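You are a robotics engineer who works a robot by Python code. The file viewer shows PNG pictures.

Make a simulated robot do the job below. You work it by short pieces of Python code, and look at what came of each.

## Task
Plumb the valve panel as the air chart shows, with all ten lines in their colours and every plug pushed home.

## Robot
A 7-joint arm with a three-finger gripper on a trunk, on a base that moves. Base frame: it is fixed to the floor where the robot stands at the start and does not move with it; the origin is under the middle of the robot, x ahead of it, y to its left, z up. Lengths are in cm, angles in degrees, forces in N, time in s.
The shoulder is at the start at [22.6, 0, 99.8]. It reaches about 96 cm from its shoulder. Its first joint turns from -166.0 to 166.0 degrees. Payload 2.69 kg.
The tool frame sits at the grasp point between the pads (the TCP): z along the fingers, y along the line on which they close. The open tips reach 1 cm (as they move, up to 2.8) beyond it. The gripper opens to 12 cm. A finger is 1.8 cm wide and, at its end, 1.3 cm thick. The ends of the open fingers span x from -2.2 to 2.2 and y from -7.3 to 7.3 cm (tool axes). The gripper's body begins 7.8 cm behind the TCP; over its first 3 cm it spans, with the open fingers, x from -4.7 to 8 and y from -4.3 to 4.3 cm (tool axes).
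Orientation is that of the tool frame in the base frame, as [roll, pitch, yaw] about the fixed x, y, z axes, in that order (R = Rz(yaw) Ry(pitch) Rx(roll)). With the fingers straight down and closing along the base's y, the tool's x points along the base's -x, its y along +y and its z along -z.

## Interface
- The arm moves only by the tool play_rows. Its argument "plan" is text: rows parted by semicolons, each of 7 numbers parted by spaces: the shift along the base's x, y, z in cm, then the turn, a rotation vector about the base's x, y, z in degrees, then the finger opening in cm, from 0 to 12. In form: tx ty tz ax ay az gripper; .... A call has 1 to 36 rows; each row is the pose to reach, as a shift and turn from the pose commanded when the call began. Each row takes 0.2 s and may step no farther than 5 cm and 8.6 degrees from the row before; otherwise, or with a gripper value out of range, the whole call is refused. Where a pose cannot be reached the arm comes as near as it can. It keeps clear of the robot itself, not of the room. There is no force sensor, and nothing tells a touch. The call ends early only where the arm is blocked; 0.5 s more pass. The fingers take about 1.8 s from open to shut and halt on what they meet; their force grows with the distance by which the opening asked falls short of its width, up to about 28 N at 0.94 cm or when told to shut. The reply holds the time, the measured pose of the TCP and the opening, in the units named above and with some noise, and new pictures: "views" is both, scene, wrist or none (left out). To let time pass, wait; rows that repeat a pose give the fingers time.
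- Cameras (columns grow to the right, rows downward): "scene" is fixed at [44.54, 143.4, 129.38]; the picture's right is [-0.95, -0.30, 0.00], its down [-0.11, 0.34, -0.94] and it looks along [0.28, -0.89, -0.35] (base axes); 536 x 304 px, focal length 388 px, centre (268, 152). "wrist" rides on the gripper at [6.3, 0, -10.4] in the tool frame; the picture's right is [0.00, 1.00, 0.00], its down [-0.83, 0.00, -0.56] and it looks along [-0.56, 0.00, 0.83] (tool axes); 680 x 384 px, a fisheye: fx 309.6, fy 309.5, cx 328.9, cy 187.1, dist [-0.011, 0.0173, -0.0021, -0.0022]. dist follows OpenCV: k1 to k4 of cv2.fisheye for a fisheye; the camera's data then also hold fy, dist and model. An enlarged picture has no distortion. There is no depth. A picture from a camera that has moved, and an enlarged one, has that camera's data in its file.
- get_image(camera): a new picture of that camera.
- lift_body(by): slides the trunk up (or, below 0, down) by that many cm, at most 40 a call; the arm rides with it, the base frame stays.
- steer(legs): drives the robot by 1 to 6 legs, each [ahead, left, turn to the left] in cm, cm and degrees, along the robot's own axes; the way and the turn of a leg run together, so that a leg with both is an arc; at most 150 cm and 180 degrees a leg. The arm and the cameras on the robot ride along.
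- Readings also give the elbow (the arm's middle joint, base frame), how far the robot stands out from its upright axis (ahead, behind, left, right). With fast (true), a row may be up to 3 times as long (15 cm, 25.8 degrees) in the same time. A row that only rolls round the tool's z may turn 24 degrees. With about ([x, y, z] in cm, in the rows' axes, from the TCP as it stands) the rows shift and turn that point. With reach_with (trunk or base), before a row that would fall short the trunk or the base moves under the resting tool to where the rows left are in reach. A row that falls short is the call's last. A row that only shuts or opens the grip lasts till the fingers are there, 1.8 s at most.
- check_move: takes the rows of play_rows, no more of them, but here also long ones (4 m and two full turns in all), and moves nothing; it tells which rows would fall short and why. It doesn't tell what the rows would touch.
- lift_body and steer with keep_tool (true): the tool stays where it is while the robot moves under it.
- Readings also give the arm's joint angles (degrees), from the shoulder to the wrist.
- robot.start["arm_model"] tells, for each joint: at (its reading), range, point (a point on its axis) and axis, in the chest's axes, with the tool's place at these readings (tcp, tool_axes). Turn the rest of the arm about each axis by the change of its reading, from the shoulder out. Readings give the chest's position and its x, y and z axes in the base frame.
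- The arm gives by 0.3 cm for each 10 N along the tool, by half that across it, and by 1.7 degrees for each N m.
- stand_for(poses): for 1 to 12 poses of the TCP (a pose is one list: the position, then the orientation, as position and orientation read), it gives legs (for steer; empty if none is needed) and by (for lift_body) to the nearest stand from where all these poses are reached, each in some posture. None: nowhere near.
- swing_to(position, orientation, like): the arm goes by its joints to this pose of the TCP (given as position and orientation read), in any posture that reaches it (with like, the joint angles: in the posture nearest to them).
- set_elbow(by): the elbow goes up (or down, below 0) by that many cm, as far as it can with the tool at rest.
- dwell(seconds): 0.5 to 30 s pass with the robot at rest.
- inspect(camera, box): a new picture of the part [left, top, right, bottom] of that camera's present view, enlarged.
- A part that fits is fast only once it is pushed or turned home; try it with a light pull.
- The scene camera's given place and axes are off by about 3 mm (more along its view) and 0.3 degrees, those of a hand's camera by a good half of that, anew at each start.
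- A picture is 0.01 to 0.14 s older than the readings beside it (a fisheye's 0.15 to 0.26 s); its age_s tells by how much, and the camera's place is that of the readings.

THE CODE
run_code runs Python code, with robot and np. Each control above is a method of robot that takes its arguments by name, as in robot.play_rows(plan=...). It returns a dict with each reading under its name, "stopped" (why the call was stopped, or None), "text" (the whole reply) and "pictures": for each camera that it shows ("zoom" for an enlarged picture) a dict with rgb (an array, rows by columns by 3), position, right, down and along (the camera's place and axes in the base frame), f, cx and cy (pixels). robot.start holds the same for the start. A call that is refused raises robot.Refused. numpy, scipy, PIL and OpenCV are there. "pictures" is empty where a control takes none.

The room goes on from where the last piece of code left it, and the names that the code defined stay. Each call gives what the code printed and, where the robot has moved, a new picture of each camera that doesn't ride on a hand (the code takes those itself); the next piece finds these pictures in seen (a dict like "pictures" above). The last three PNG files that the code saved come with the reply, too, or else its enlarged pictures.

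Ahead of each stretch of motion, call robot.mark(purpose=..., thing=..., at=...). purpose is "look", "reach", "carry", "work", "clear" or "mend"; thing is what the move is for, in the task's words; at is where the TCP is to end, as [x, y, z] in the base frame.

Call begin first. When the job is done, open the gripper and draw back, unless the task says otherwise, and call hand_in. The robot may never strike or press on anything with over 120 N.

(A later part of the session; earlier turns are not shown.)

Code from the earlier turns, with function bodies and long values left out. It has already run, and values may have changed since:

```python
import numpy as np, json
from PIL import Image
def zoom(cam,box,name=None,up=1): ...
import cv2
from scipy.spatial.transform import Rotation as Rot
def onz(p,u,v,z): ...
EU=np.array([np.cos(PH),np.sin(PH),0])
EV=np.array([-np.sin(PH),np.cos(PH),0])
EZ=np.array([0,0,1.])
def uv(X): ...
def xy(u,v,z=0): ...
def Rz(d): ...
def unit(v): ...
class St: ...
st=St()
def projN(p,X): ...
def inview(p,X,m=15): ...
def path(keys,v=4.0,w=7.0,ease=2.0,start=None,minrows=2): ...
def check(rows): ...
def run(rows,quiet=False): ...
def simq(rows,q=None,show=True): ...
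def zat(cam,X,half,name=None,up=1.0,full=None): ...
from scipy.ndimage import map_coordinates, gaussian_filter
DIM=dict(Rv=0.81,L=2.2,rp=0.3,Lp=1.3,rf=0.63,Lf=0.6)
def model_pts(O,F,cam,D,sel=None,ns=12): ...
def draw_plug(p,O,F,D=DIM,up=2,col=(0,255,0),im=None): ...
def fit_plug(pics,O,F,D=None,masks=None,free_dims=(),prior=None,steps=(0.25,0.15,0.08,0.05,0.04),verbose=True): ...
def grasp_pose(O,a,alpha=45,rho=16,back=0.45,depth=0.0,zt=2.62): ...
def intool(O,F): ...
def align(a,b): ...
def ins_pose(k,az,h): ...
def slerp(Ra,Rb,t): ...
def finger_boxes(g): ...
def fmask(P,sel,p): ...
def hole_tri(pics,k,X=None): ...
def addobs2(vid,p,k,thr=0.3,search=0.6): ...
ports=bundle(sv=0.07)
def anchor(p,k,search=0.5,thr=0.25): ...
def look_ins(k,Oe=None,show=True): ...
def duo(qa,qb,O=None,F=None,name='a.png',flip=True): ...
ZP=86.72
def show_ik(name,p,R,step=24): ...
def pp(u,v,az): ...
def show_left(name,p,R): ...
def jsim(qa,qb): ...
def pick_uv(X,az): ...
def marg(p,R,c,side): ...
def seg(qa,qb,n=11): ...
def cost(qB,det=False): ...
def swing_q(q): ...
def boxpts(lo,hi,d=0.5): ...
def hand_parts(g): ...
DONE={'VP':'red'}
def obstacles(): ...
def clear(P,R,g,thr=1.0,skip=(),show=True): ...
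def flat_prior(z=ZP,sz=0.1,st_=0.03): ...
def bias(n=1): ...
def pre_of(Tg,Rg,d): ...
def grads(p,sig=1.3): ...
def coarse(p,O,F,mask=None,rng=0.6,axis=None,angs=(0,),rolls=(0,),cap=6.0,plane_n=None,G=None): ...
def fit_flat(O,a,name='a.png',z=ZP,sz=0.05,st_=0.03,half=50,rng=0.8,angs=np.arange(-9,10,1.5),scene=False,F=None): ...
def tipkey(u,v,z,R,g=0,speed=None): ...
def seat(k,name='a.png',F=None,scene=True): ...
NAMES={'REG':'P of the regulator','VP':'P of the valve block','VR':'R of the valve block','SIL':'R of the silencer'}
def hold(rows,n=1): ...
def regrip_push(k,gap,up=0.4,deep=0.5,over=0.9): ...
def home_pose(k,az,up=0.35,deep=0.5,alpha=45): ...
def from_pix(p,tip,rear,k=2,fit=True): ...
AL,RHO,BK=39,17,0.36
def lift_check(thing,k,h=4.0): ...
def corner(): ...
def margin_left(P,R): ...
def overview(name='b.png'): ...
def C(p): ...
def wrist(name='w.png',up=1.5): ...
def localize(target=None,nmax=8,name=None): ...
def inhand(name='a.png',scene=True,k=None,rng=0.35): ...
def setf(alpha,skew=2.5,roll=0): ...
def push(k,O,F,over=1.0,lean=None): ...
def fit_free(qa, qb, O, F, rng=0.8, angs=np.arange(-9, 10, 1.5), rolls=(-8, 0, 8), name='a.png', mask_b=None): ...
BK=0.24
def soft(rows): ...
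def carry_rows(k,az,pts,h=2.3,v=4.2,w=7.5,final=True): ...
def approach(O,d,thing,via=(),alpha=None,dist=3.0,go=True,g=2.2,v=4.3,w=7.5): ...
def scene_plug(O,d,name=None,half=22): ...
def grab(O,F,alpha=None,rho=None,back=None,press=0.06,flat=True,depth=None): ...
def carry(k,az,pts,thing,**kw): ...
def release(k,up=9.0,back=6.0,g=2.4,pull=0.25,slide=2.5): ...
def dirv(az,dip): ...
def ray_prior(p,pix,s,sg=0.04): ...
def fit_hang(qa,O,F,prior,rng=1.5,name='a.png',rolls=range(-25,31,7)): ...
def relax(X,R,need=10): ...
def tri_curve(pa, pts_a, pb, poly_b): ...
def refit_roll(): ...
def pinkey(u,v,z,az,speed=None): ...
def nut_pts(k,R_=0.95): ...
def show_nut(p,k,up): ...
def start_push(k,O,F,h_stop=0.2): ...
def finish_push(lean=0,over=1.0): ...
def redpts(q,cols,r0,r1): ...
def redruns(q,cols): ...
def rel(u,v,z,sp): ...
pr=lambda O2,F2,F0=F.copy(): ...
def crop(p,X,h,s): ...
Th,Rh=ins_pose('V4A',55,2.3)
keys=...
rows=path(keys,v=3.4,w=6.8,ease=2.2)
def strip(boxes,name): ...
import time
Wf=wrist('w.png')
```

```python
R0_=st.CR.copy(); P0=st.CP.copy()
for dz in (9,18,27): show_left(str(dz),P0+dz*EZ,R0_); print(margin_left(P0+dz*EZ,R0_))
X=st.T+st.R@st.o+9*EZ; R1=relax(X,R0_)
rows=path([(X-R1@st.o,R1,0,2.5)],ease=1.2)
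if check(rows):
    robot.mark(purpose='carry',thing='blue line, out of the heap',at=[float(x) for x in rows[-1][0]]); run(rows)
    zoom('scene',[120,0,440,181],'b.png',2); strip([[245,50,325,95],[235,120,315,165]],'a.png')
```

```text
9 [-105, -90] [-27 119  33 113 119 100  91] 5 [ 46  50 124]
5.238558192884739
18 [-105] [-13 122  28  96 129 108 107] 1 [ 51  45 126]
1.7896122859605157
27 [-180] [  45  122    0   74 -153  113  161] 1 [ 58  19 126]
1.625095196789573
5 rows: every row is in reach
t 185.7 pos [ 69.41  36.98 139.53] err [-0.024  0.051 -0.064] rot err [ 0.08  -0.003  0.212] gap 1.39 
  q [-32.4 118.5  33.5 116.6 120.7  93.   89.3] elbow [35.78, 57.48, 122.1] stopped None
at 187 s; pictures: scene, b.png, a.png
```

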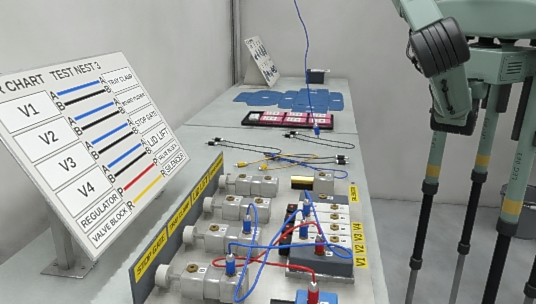

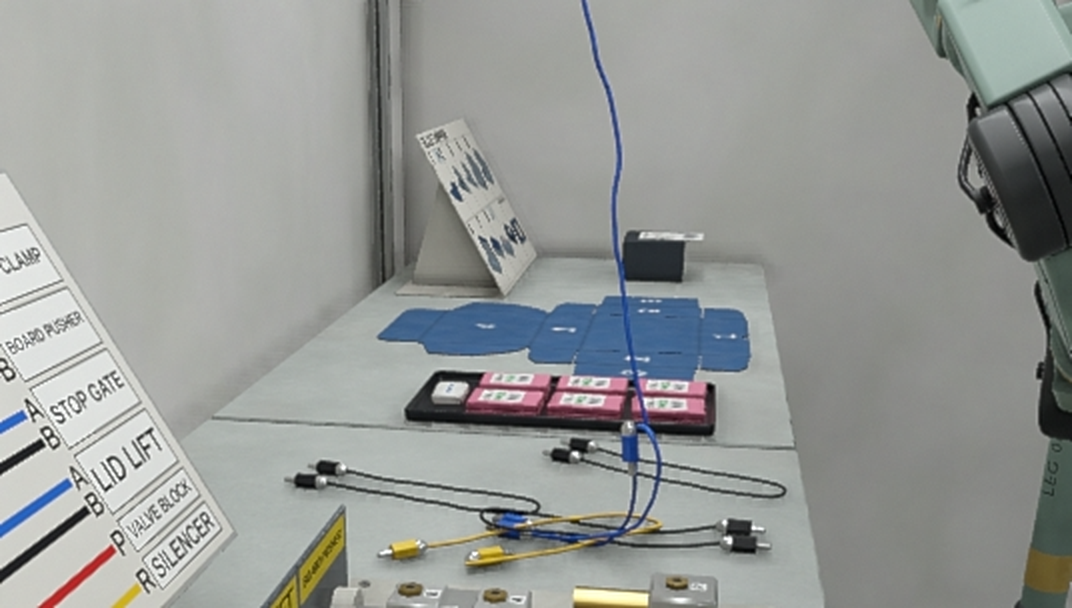

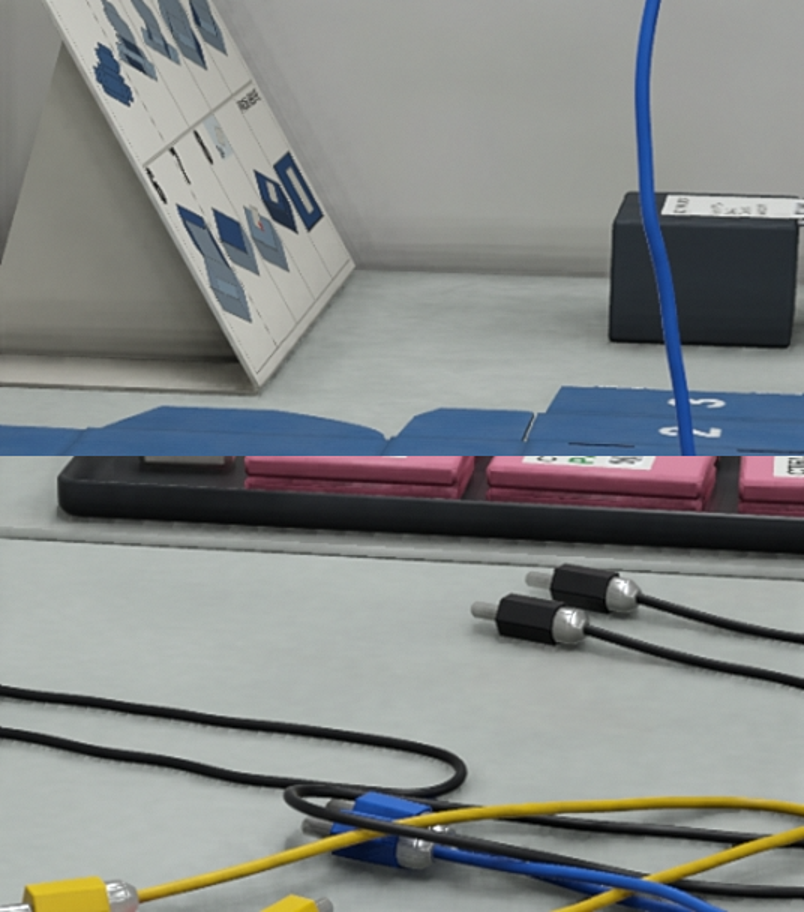

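```python
time.sleep(1.0)
strip([[285,112,345,146],[255,140,335,185]],'a.png'); zoom('scene',[215,115,365,200],'b.png',2);
```

```text
at 191 s; pictures: a.png, b.png
```

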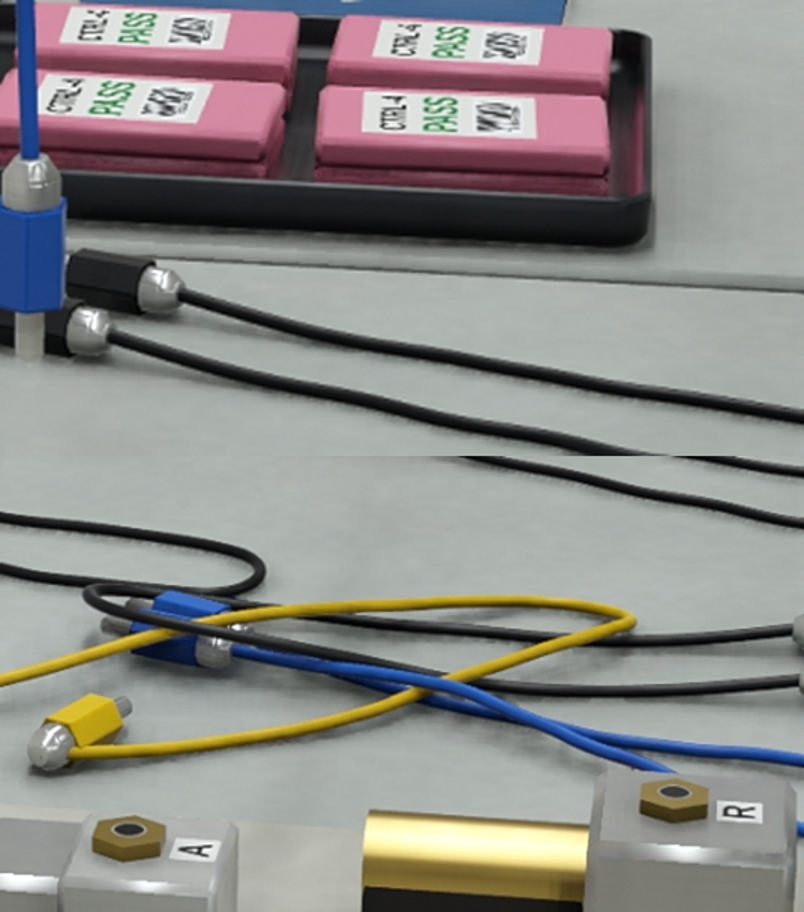

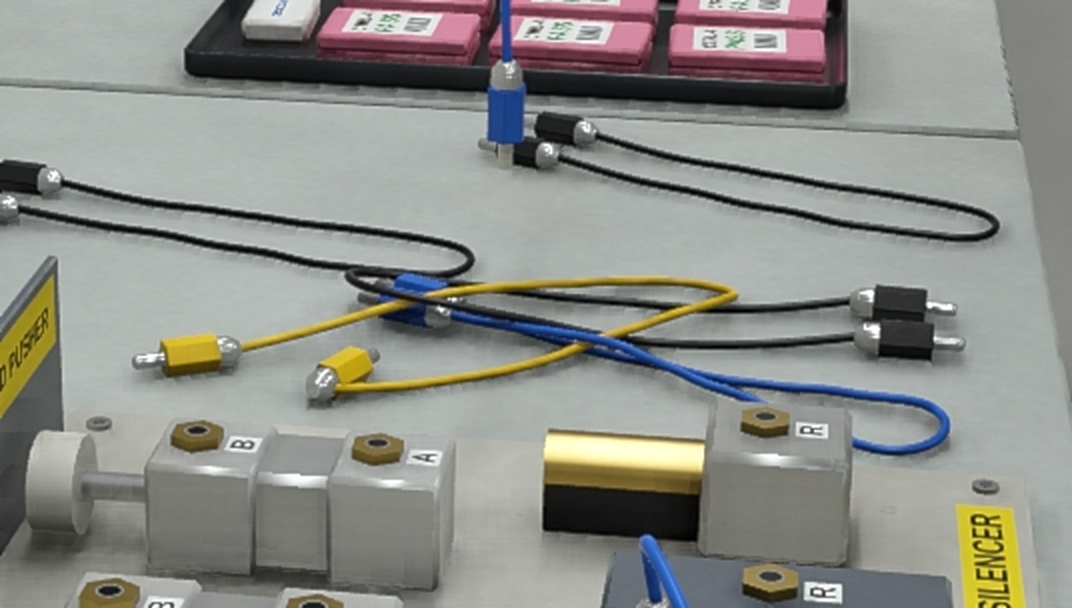

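```python
def topview(p,u0,u1,v0,v1,z=86.4,s=16,name='a.png'):
    U,V=np.meshgrid(np.arange(u1,u0,-1/s),np.arange(v1,v0,-1/s),indexing='ij')   # rows: u falling (far at top), cols: v falling (left = +v)
    X=U[...,None]*EU+V[...,None]*EV+z*EZ; px=projN(p,X.reshape(-1,3)).reshape(U.shape+(2,)).astype(np.float32)
    im=cv2.remap(p['rgb'],px[...,0],px[...,1],cv2.INTER_CUBIC); im=np.ascontiguousarray(im)
    for u in range(int(np.ceil(u0/5))*5,int(u1)+1,5):
        y=int((u1-u)*s); cv2.line(im,(0,y),(12,y),(255,0,0),1); cv2.putText(im,str(u),(14,y+4),0,0.45,(255,0,0),1)
        for v_ in range(int(np.ceil(v0/5))*5,int(v1)+1,5): cv2.drawMarker(im,(int((v1-v_)*s),y),(255,0,0),cv2.MARKER_CROSS,5,1)
    for v_ in range(int(np.ceil(v0/5))*5,int(v1)+1,5): cv2.putText(im,str(v_),(int((v1-v_)*s)-8,14),0,0.45,(255,0,0),1)
    if name: Image.fromarray(im).save(name)
    return im
S1=C(zoom('scene',[215,115,365,200],'b.png',2)); topview(S1,52,96,8,46,s=18);
print(uv(st.T+st.R@st.o))
```

```text
[ 78.093  27.058 138.942]
at 195 s; pictures: b.png, a.png
```

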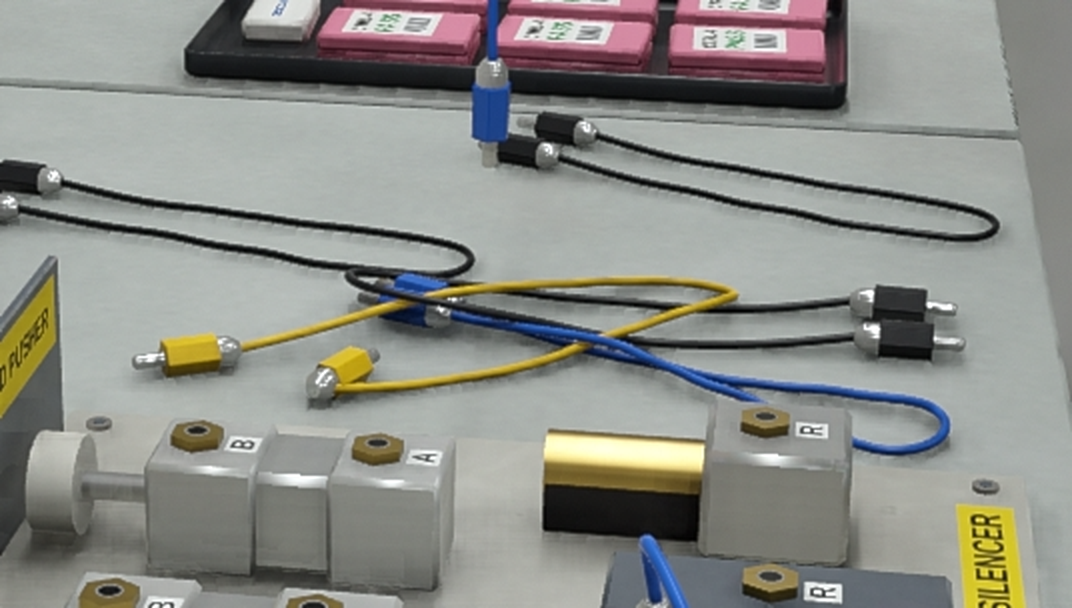

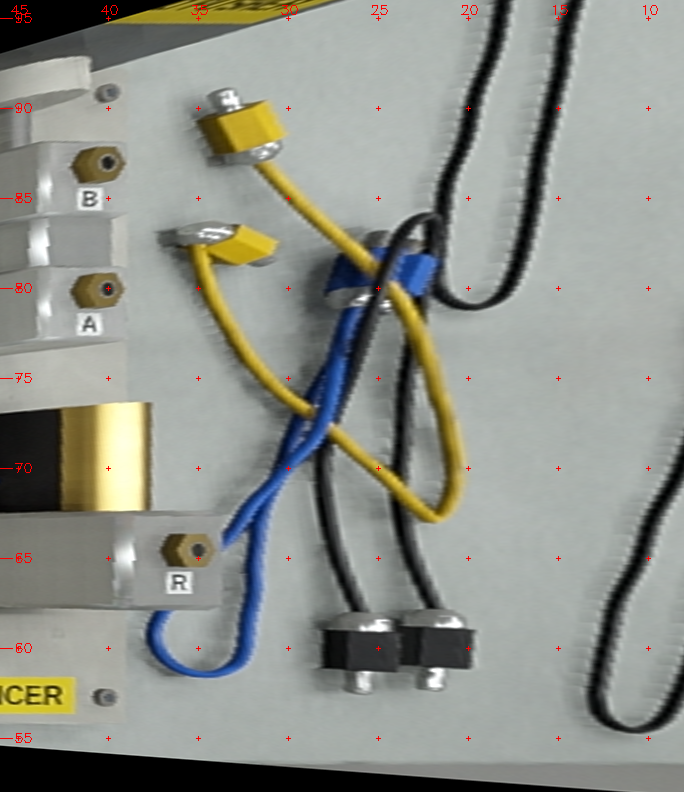

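```python
def carry2(k,az,pts,thing,go=True,v=3.8,w=6.8,lift=0):
    R0_=st.CR; Th,Rh=ins_pose(k,az,2.3); keys=[(st.CP+lift*EZ,st.CR,0,2.5)] if lift else []
    for p in pts:
        u,v_,z,t=p[:4]; keys.append(tipkey(u,v_,z,relax(xy(u,v_,z),slerp(R0_,Rh,t)),speed=p[4] if len(p)>4 else None))
    keys.append((Th,Rh,0,1.8))
    rows=soft(path(keys,v=v,w=w,ease=2.2))
    ok=check(rows); o=simq(rows,show=not ok); print('elbow min z',round(min(x[2][2] for x in o),1),'end q',np.round(o[-1][0]))
    clear(*ins_pose(k,az,0),1.45,thr=0.8)
    bad={}
    for p,R,g_ in rows[3::2]: bad.update(clear(p,R,1.45,thr=0.6,show=False))
    if bad: print('path passes close to',bad)
    if ok and not bad and go:
        robot.mark(purpose='carry',thing=thing+' to port '+NAMES[k],at=[float(x) for x in Th]); return run(rows)
    return False
if carry2('V4A',55,[(74.5,29.5,130.5,0.05,2.8),(73.7,39,126,0.2,3.0),(72,51,118.5,0.5),(70,59,109,0.8),(68.3,62.7,99.5,1.0)],'blue line'):
    O,F=inhand(k='V4A'); corner(); overview('b.png'); wrist('w.png')
```

```text
25 rows: every row is in reach
elbow min z 100.5 end q [-67.  85.  65. 126. 119. 101. 110.]
clearance {'finger/block': 0.22, 'finger/nutV4A': 0.7}
t 204.7 pos [56.73 70.6  97.09] err [-0.074  0.129  0.002] rot err [ 0.215 -0.114 -0.331] gap 1.39 
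  q [-69.8  91.9  69.4 125.8 114.6  93.7 107.2] elbow [15.62, 63.29, 104.79] stopped None
localize {'VR': np.float64(0.003), 'V4B': np.float64(0.005), 'V4A': np.float64(0.003), 'V3B': np.float64(0.003), 'BPA': np.float64(0.009), 'V2B': np.float64(0.004), 'LLA': np.float64(0.009), 'V1B': np.float64(0.009)} 
  shift uv [ 0.077 -0.097  0.015] in cam [-0.12   0.001 -0.037] turn [ 0.007 -0.012  0.162]
wrist score 0.66 (np.float64(0.0), 5)
in tool: front [0.409 0.132 3.928] alpha 39.1 skew 1.9 roll 28.2
wrist only: tip-hole [ 0.079 -0.01   1.017]
scene score 0.61 slide 0.13 tip 0.0 weight 59.2
fit O [57.907 72.637 93.703] axis [ 0.003  0.003 -1.   ] q [(42, 72, 0.006), (32, 88, 0.006)] {}
in tool: front [0.375 0.134 4.014] alpha 39.4 skew 1.7 roll 29.5
tip-hole [0.124 0.049 0.972] tilt [0.214 0.139]
leading fingertip below the hex face by 0.3
at 205 s; pictures: scene, a.png, b.png, w.png
```

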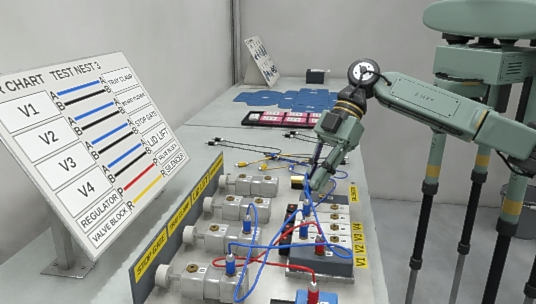

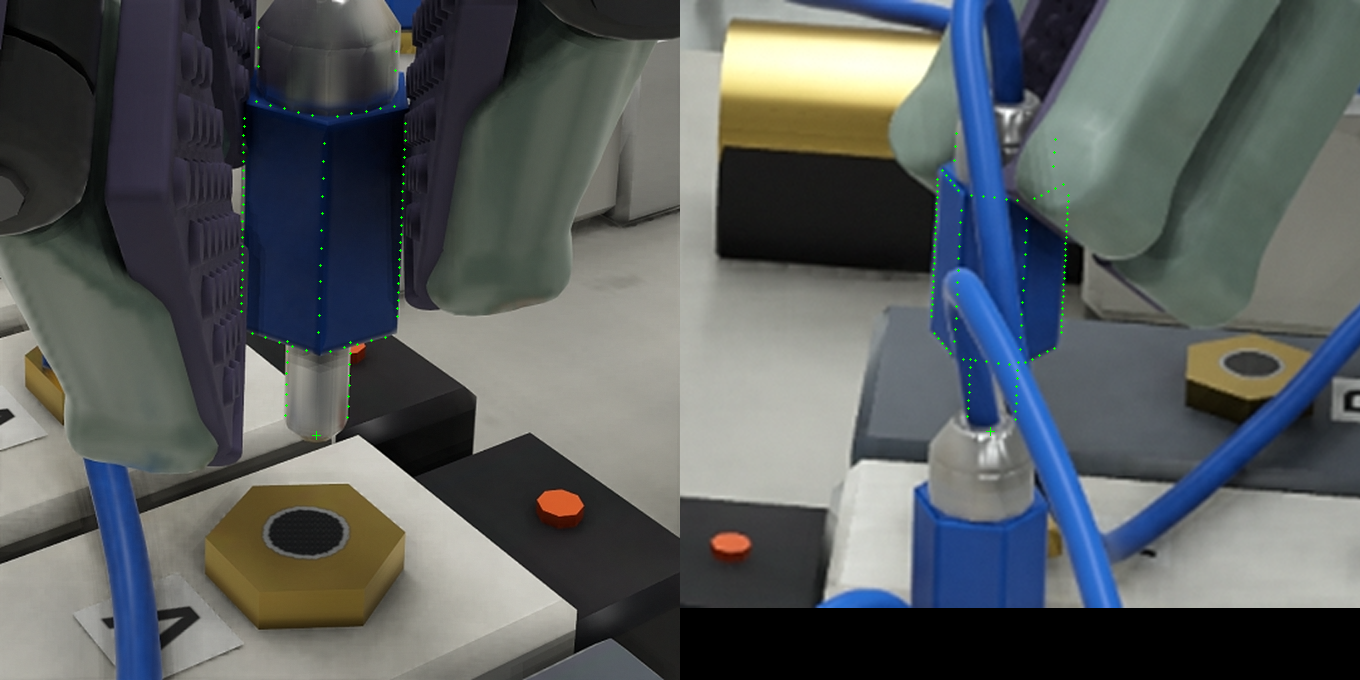

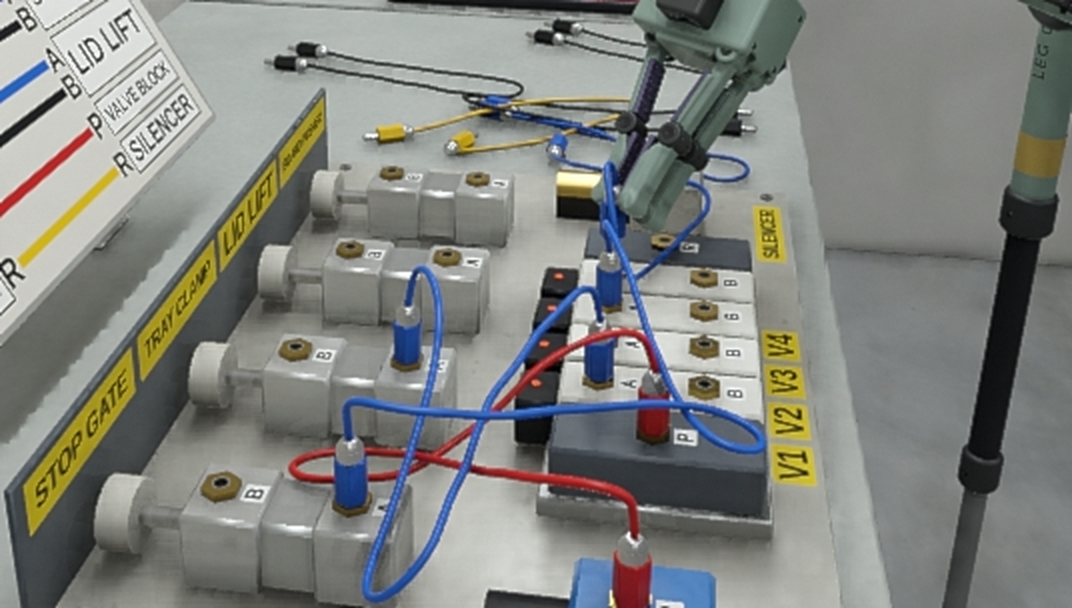

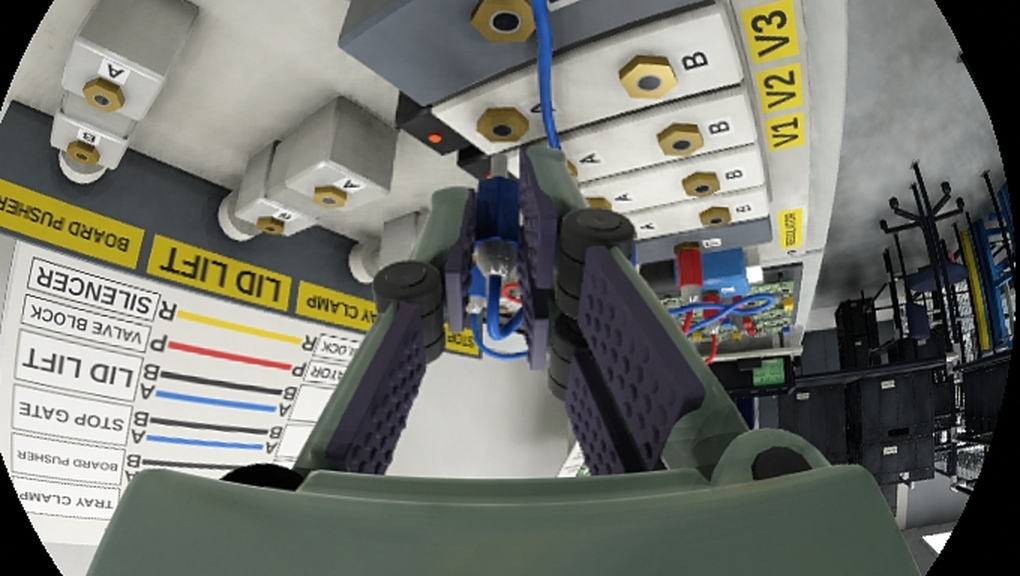

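```python
Wf=wrist(None); qa=C(zat('wrist',ports['V4A']-2*EU-2*EV,95,None,1,Wf)); qb=C(zat('scene',ports['V4A']-2*EU-2*EV+1*EZ,30))
Th,Rh=ins_pose('V4A',55,0)
ia=qa['rgb'].copy(); ib=qb['rgb'].copy()
for y in np.arange(0.7,2.05,0.1):
    X=Th+Rh@np.array([2.2,y,2.75])
    for im,q in ((ia,qa),(ib,qb)): cv2.circle(im,tuple(int(x) for x in projN(q,X)),1,(255,0,255),-1)
print(uv(Th+Rh@np.array([2.2,0.7,2.75])),uv(Th+Rh@np.array([2.2,2.0,2.75])))
Image.fromarray(ia).save('a.png'); Image.fromarray(cv2.resize(ib,None,fx=2,fy=2,interpolation=cv2.INTER_CUBIC)).save('b.png')
```

```text
[66.206 61.693 91.232] [65.141 62.437 91.193]
at 205 s; pictures: a.png, b.png
```

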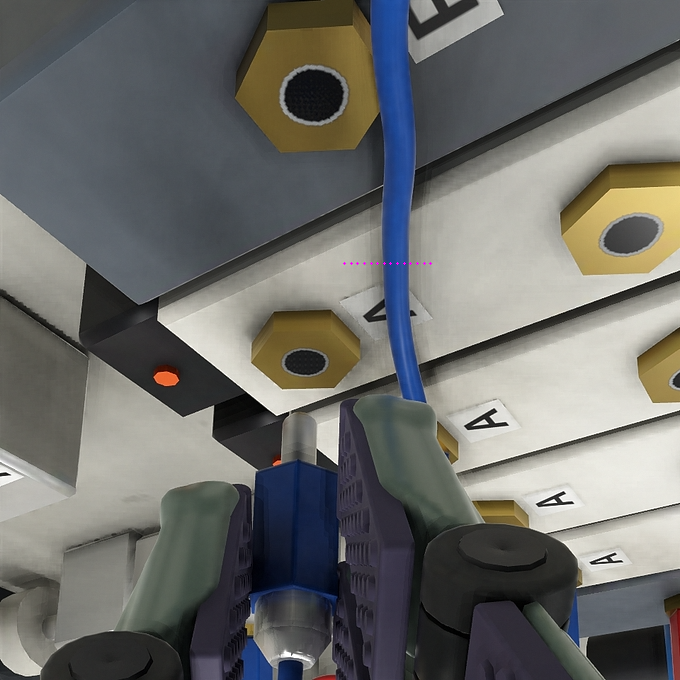

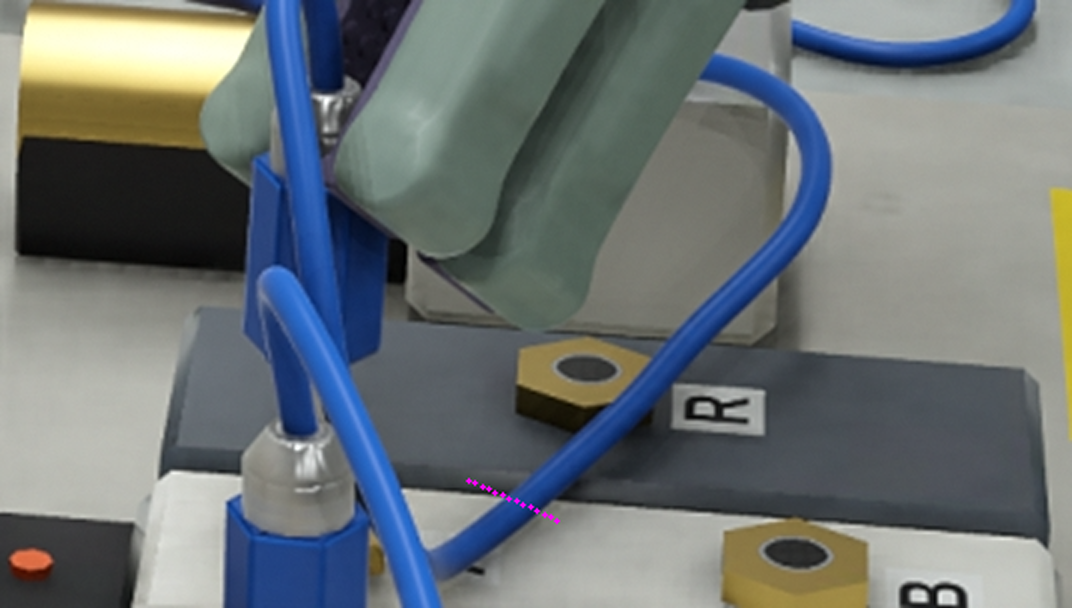

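```python
def turn_at(k,az,h=2.2,purpose='carry'):
    Th,Rh=ins_pose(k,az,h); P=Th-(st.T-st.CP); n=int(np.degrees(Rot.from_matrix(Rh@st.CR.T).magnitude())/12)+1
    O0=st.CP+st.CR@st.o; O1=P+Rh@st.o; keys=[]
    for t in np.linspace(0,1,n+1)[1:]:
        R=slerp(st.CR,Rh,t); keys.append((O0+(O1-O0)*t-R@st.o,R,0))
    rows=soft(path(keys,w=7,ease=1.5)); clear(*ins_pose(k,az,0),1.45,thr=0.8); print('margin',margin_left(*ins_pose(k,az,0)))
    if check(rows):
        robot.mark(purpose=purpose,thing='line plug to port '+NAMES[k],at=[float(x) for x in P]); return run(rows)
def show_tip(k,az=None):
    Wf=wrist(None); qa=C(zat('wrist',ports[k]+0.3*EZ,100,None,1,Wf)); qb=C(zat('scene',ports[k]+1*EZ,34))
    Rh=align(st.R@st.f[:,2],-EZ)@st.R; Th=ports[k]-Rh@st.o; ia=qa['rgb'].copy(); ib=cv2.resize(qb['rgb'],None,fx=2,fy=2,interpolation=cv2.INTER_CUBIC)
    for y in np.arange(0.7,2.05,0.1):
        X=Th+Rh@np.array([2.2,y,2.75]); cv2.circle(ia,tuple(int(x) for x in projN(qa,X)),1,(255,0,255),-1); cv2.circle(ib,tuple(int(2*x) for x in projN(qb,X)),2,(255,0,255),-1)
    B=ib[:,196:876]; B=np.vstack([B,np.zeros((680-B.shape[0],680,3),np.uint8)]); Image.fromarray(np.hstack([ia[::-1,::-1],B])).save('b.png')
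if turn_at('V4A',85):
    O,F=inhand(k='V4A'); corner(); show_tip('V4A')
```

```text
clearance {'finger/block': 0.2, 'finger/nutV4A': 0.68}
margin 14.85888789858393
9 rows: every row is in reach
t 207.0 pos [57.88 70.32 97.  ] err [ 0.023  0.117 -0.025] rot err [ 0.089  0.187 -0.204] gap 1.39 
  q [-58.5 107.2  80.1 117.2 108.3 102.7  72.9] elbow [23.15, 63.19, 113.52] stopped None
localize {'VR': np.float64(0.005), 'V4A': np.float64(0.002), 'V4B': np.float64(0.002), 'LLA': np.float64(0.007), 'V3B': np.float64(0.005), 'LLB': np.float64(0.003), 'TCB': np.float64(0.01)} 
  shift uv [0.11  0.141 0.066] in cam [-0.1    0.103  0.126] turn [0.035 0.069 0.113]
wrist score 0.64 (np.float64(0.0), 0)
in tool: front [0.398 0.147 3.948] alpha 39.3 skew 1.9 roll 29.8
wrist only: tip-hole [-0.144  0.041  0.992]
scene score 0.56 slide 0.09 tip -1.0 weight 60.2
fit O [57.658 72.688 93.684] axis [-0.007  0.024 -1.   ] q [(42, 72, 0.007), (23, 88, 0.007)] {}
in tool: front [0.347 0.138 4.041] alpha 38.1 skew 1.9 roll 30.2
tip-hole [-0.124  0.165  0.953] tilt [-0.212  1.401]
leading fingertip below the hex face by 0.25
at 207 s; pictures: scene, a.png, b.png
```

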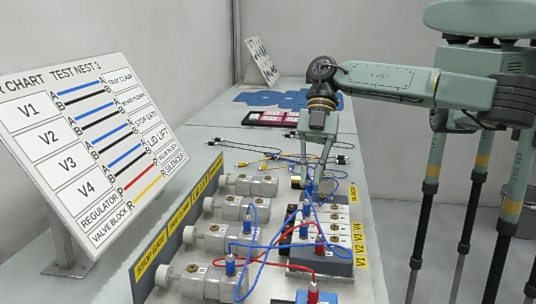

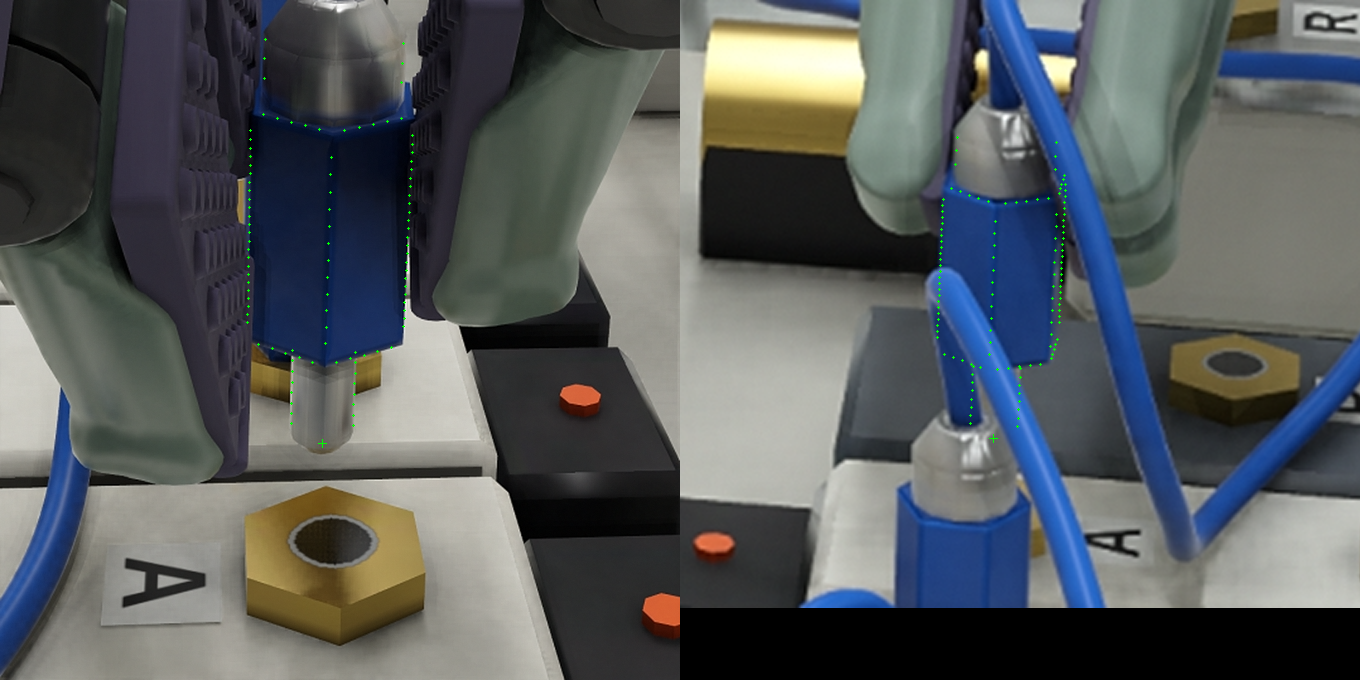

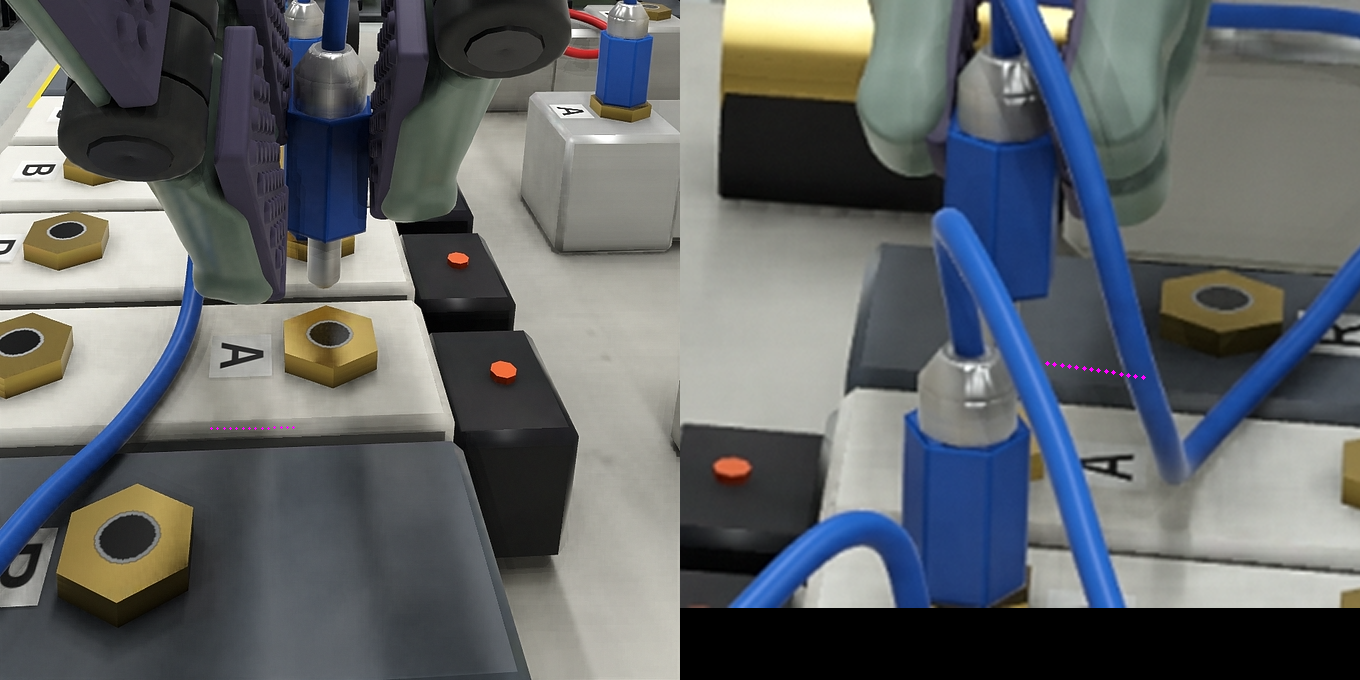

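```python
al=np.radians(38.9); st.o=np.array([0.362,0.137,4.027]); st.f=align(st.f[:,2],unit([np.sin(al),np.sin(np.radians(1.8)),np.cos(al)]))@st.f
O=st.T+st.R@st.o; F=st.R@st.f; print(uv(O+1.3*F[:,2]-ports['V4A']))
push('V4A',O,F); seat('V4A'); print(st.gap)
```

```text
[-0.124  0.127  0.954]
leading fingertip below the hex face by 0.28
t 209.9 pos [57.97 70.07 94.77] err [-0.008 -0.074  0.974] rot err [1.622 0.209 0.143] gap 1.39 
  q [-57.9 105.9  83.2 118.7 111.2 101.6  70.3] elbow [23.75, 63.61, 112.91] stopped None
front by hand [-0.108 -0.043  0.023]
scene gap 1.25 score 0.61 roll 4
1.39
at 210 s; pictures: scene, a.png
```

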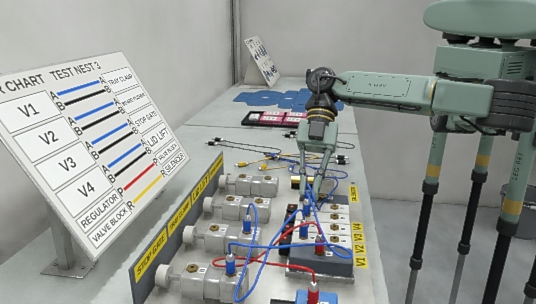

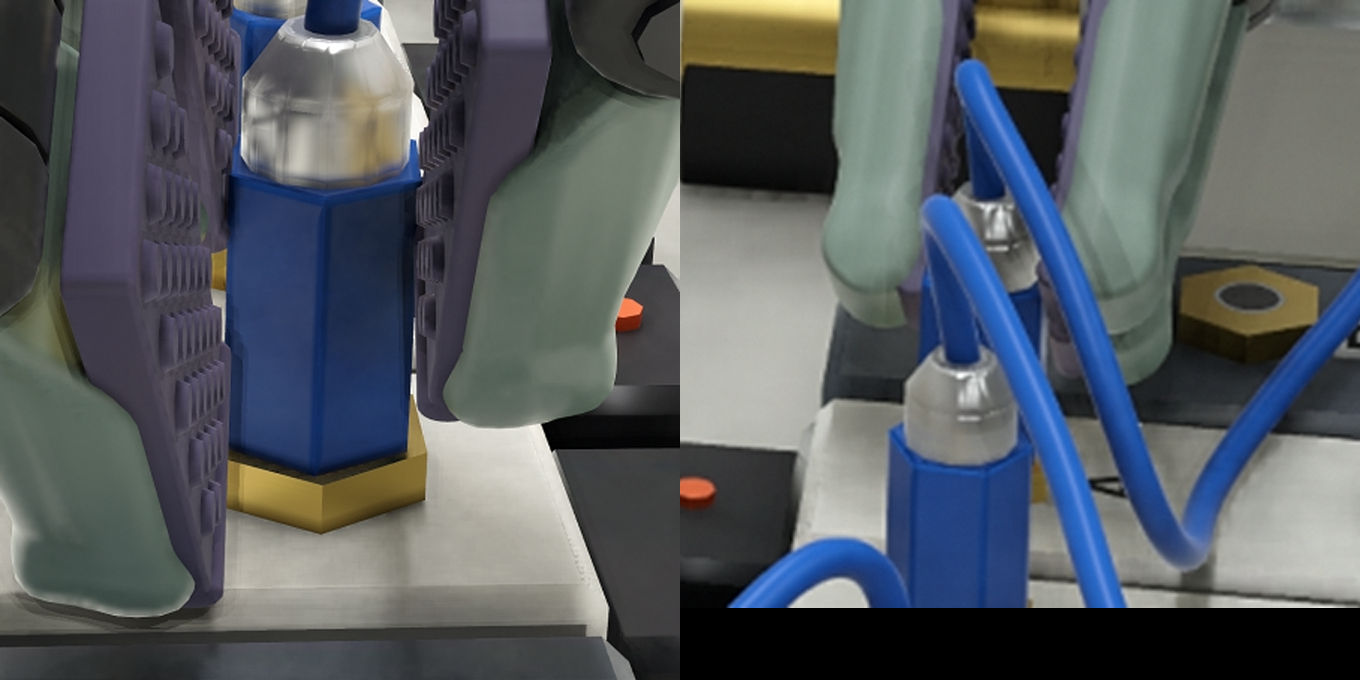

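```python
def wgap(k):
    localize(k); Wf=wrist(None); qa=C(zat('wrist',ports[k]+0.8*EZ,50,None,1,Wf)); F0=st.R@st.f; F0=align(F0[:,2],-EZ)@F0; best=[]; gx,gy=grads(qa)
    for ro in (-6,-3,0,3,6):
        F2=F0@Rz(ro)
        for h in np.arange(-0.2,1.0,0.02):
            P,T,sel=model_pts(ports[k]+h*EZ,F2,qa,DIM); w=np.array([s[3]*(s[0] in 'fr' or 0.3*(s[0]=='l')) for s in sel])*fmask(P,sel,qa)
            U=projN(qa,P); t=projN(qa,P+0.01*T)-U; t/=np.linalg.norm(t,axis=1)[:,None]+1e-9
            r=np.linalg.norm(np.stack([map_coordinates(gx[...,c],[U[:,1],U[:,0]],order=1)*(-t[:,1])+map_coordinates(gy[...,c],[U[:,1],U[:,0]],order=1)*t[:,0] for c in range(3)],1),axis=1)
            best.append(((w*r/(r+6)).sum()/(w.sum()+1),h,ro))
    b=max(best); print('wrist gap',round(b[1],2),'score',round(b[0],2),'roll',b[2])
wgap('V4A')
S1=C(zat('scene',xy(73.5,34,86.7),24,'b.png',2))
```

```text
localize {'VR': np.float64(0.05), 'V4A': np.float64(0.211), 'V4B': np.float64(0.023), 'LLA': np.float64(0.271)} 
  shift uv [ 0.027  0.279 -0.197] in cam [ 0.003 -0.114  0.323] turn [-0.126  0.012  0.045]
wrist gap -0.08 score 0.55 roll 3
at 210 s; pictures: b.png
```

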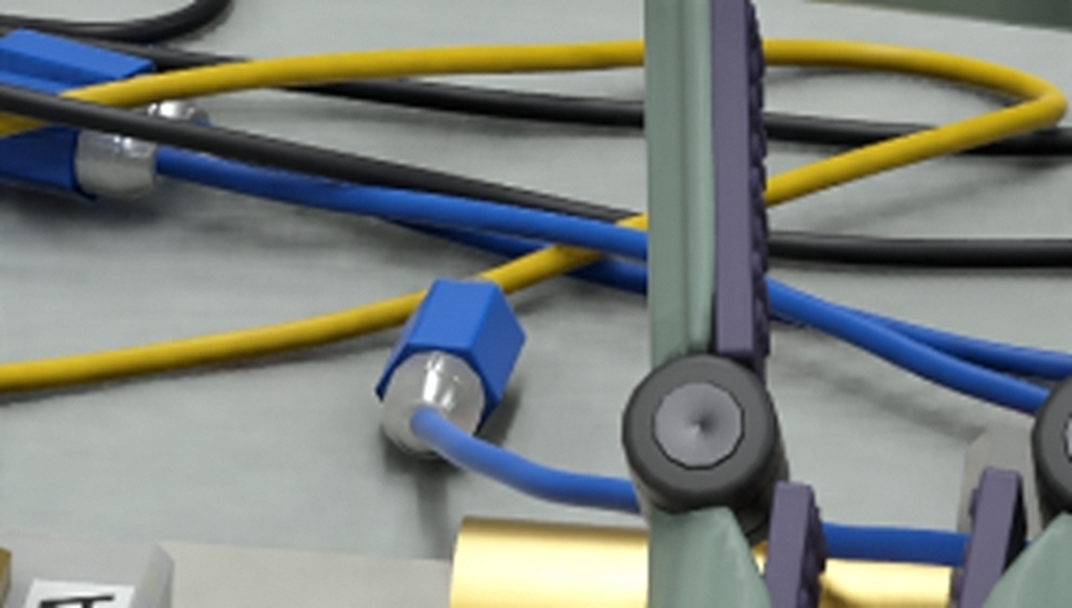

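```python
O=onz(S1,238,166,ZP); B=onz(S1,217,198,ZP); d=unit(O-B); print(uv(O),uv(B))
O,d=scene_plug(O,d,'b.png')
def rel_rows(k,g=2.4,pull=0.25,slide=2.5):
    hdir=unit(st.Ral[:,2]*[1,1,0]); P0=st.Pal+pull*EZ
    return path([(P0,st.Ral,0,0.6)],ease=0.8)+[(P0,st.Ral,0),(P0,st.Ral,g)],P0,hdir
def leave_to(k,colour,O,d,thing,via=(),up=8.0,back=5.0,dist=3.0,go=True,g=2.2,alpha=None,rho=None,v=4.3,w=7.5):
    """let go of the plug in port k and flow on to the next plug"""
    r0,P0,hdir=rel_rows(k); alpha=AL if alpha is None else alpha; rho=RHO if rho is None else rho
    Tg,Rg=grasp_pose(O,d,alpha=alpha,rho=rho,back=BK); clear(Tg,Rg,2.2,thr=0.8,skip=('bench',)); print('pick margin',round(margin_left(Tg,Rg),1))
    k0=[(P0+2.5*EZ-2.5*hdir,st.Ral,2.4,1.6),(P0+up*EZ-back*hdir,slerp(st.Ral,Rg,0.03),2.4,3.0)]
    keys=k0+[(p,slerp(st.Ral,Rg,t),g) for p,t in via]+[(pre_of(Tg,Rg,dist+6),slerp(st.Ral,Rg,0.97),g),(pre_of(Tg,Rg,dist),Rg,g,2.5)]
    r1=soft(path(keys,v=v,w=w,ease=1.8,start=(P0,st.Ral,2.4))); ok=check(r0+r1); o=simq(r0+r1,show=not ok); print('elbow min z',round(min(x[2][2] for x in o),1),'end q',np.round(o[-1][0]))
    DONE[k]=colour; bad={}
    for p,R,g_ in r1[4::1]: bad.update(clear(p,R,g_,thr=0.6,show=False))
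    if bad: print('path passes close to',bad)
    if ok and go and not bad:
        robot.mark(purpose='clear',thing='plug in port '+NAMES[k],at=[float(x) for x in k0[1][0]])
        run(r0+r1[:5]); robot.mark(purpose='reach',thing=thing,at=[float(x) for x in Tg]); run(r1[5:]); return True
    return False
leave_to('V4A','blue',O,d,'other plug of the blue line',via=[(xy(71,50,105),0.5)],go=False)
```

```text
[73.981 32.597 86.72 ] [74.3   34.777 86.72 ]
scene score 0.61 (np.int64(6), 0) uv [74.171 32.538 86.72 ] az -92.3
clearance {}
pick margin 24.4
29 rows: every row is in reach
elbow min z 97.8 end q [-36.  81.  74.  81.  47. 104.  61.]
at 210 s; pictures: scene, b.png
```

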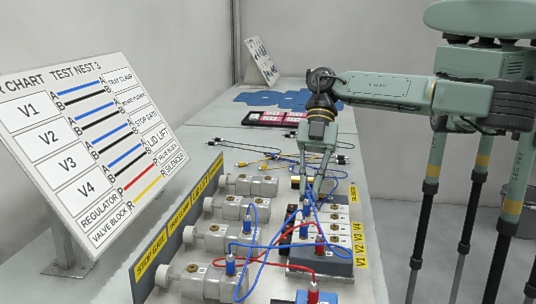

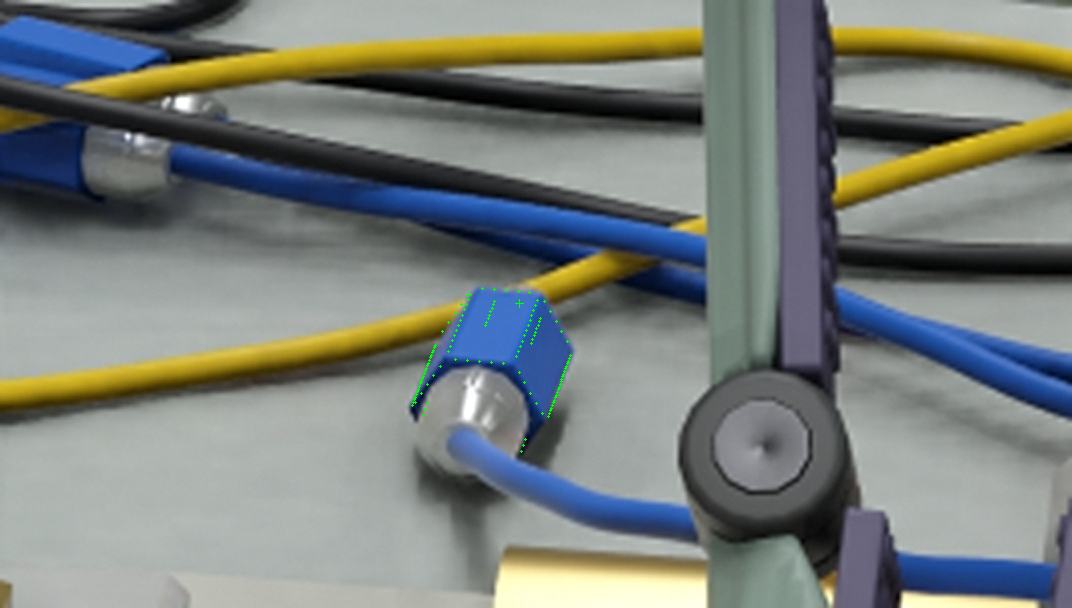

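```python
def leave_to(k,colour,O,d,thing,via=(),up=8.0,back=5.0,dist=3.0,go=True,g=2.2,alpha=None,rho=None,v=4.3,w=7.5):
    """let go of the plug in port k and flow on to the next plug"""
    r0,P0,hdir=rel_rows(k); alpha=AL if alpha is None else alpha; rho=RHO if rho is None else rho
    Tg,Rg=grasp_pose(O,d,alpha=alpha,rho=rho,back=BK); clear(Tg,Rg,2.2,thr=0.8,skip=('bench',)); print('pick margin',round(margin_left(Tg,Rg),1))
    k0=[(P0+2.5*EZ-2.5*hdir,st.Ral,2.4,1.6),(P0+up*EZ-back*hdir,slerp(st.Ral,Rg,0.03),2.4,3.0)]
    keys=k0+[(p,slerp(st.Ral,Rg,t),g) for p,t in via]+[(pre_of(Tg,Rg,dist+6),slerp(st.Ral,Rg,0.97),g),(pre_of(Tg,Rg,dist),Rg,g,2.5)]
    r1=soft(path(keys,v=v,w=w,ease=1.8,start=(P0,st.Ral,2.4))); ok=check(r0+r1); o=simq(r0+r1,show=not ok); print('elbow min z',round(min(x[2][2] for x in o),1),'end q',np.round(o[-1][0]))
    DONE[k]=colour; bad={}
    for p,R,g_ in r1[4::1]: bad.update(clear(p,R,g_,thr=0.6,show=False))
    if bad: print('path passes close to',bad)
    if ok and go and not bad:
        robot.mark(purpose='clear',thing='plug in port '+NAMES[k],at=[float(x) for x in P0]); run(r0)
        robot.mark(purpose='reach',thing=thing,at=[float(x) for x in Tg]); run(r1); return True
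    return False
if leave_to('V4A','blue',O,d,'other plug of the blue line',via=[(xy(71,50,105),0.5)]):
    O,F=fit_flat(O,d,rng=1.2,angs=np.arange(-14,15,2)); wrist('w.png'); overview('b.png')
```

```text
clearance {}
pick margin 24.4
29 rows: every row is in reach
elbow min z 97.8 end q [-36.  81.  74.  81.  47. 104.  61.]
t 211.3 pos [58.01 70.26 95.11] err [0.032 0.116 0.064] rot err [0.128 0.072 0.043] gap 2.41 
  q [-58.2 106.2  82.2 117.9 109.4 101.3  71.4] elbow [23.29, 63.29, 112.53] stopped None
t 216.2 pos [69.54 47.98 91.54] err [ 0.03   0.081 -0.078] rot err [ 0.275 -0.098  0.161] gap 2.28 
  q [-37.4  90.3  85.4  81.2  37.3  97.5  68.5] elbow [35.72, 63.49, 102.79] stopped None
fit O [68.477 42.912 86.768] axis [ 0.082 -0.997 -0.001] q [(57, 88, 0.003)] {}
score 0.61 (np.int64(-2), 0) uv [74.09  32.267 86.768] az -93.9 moved [-0.04  -0.28   0.048]
at 216 s; pictures: scene, a.png, w.png, b.png
```

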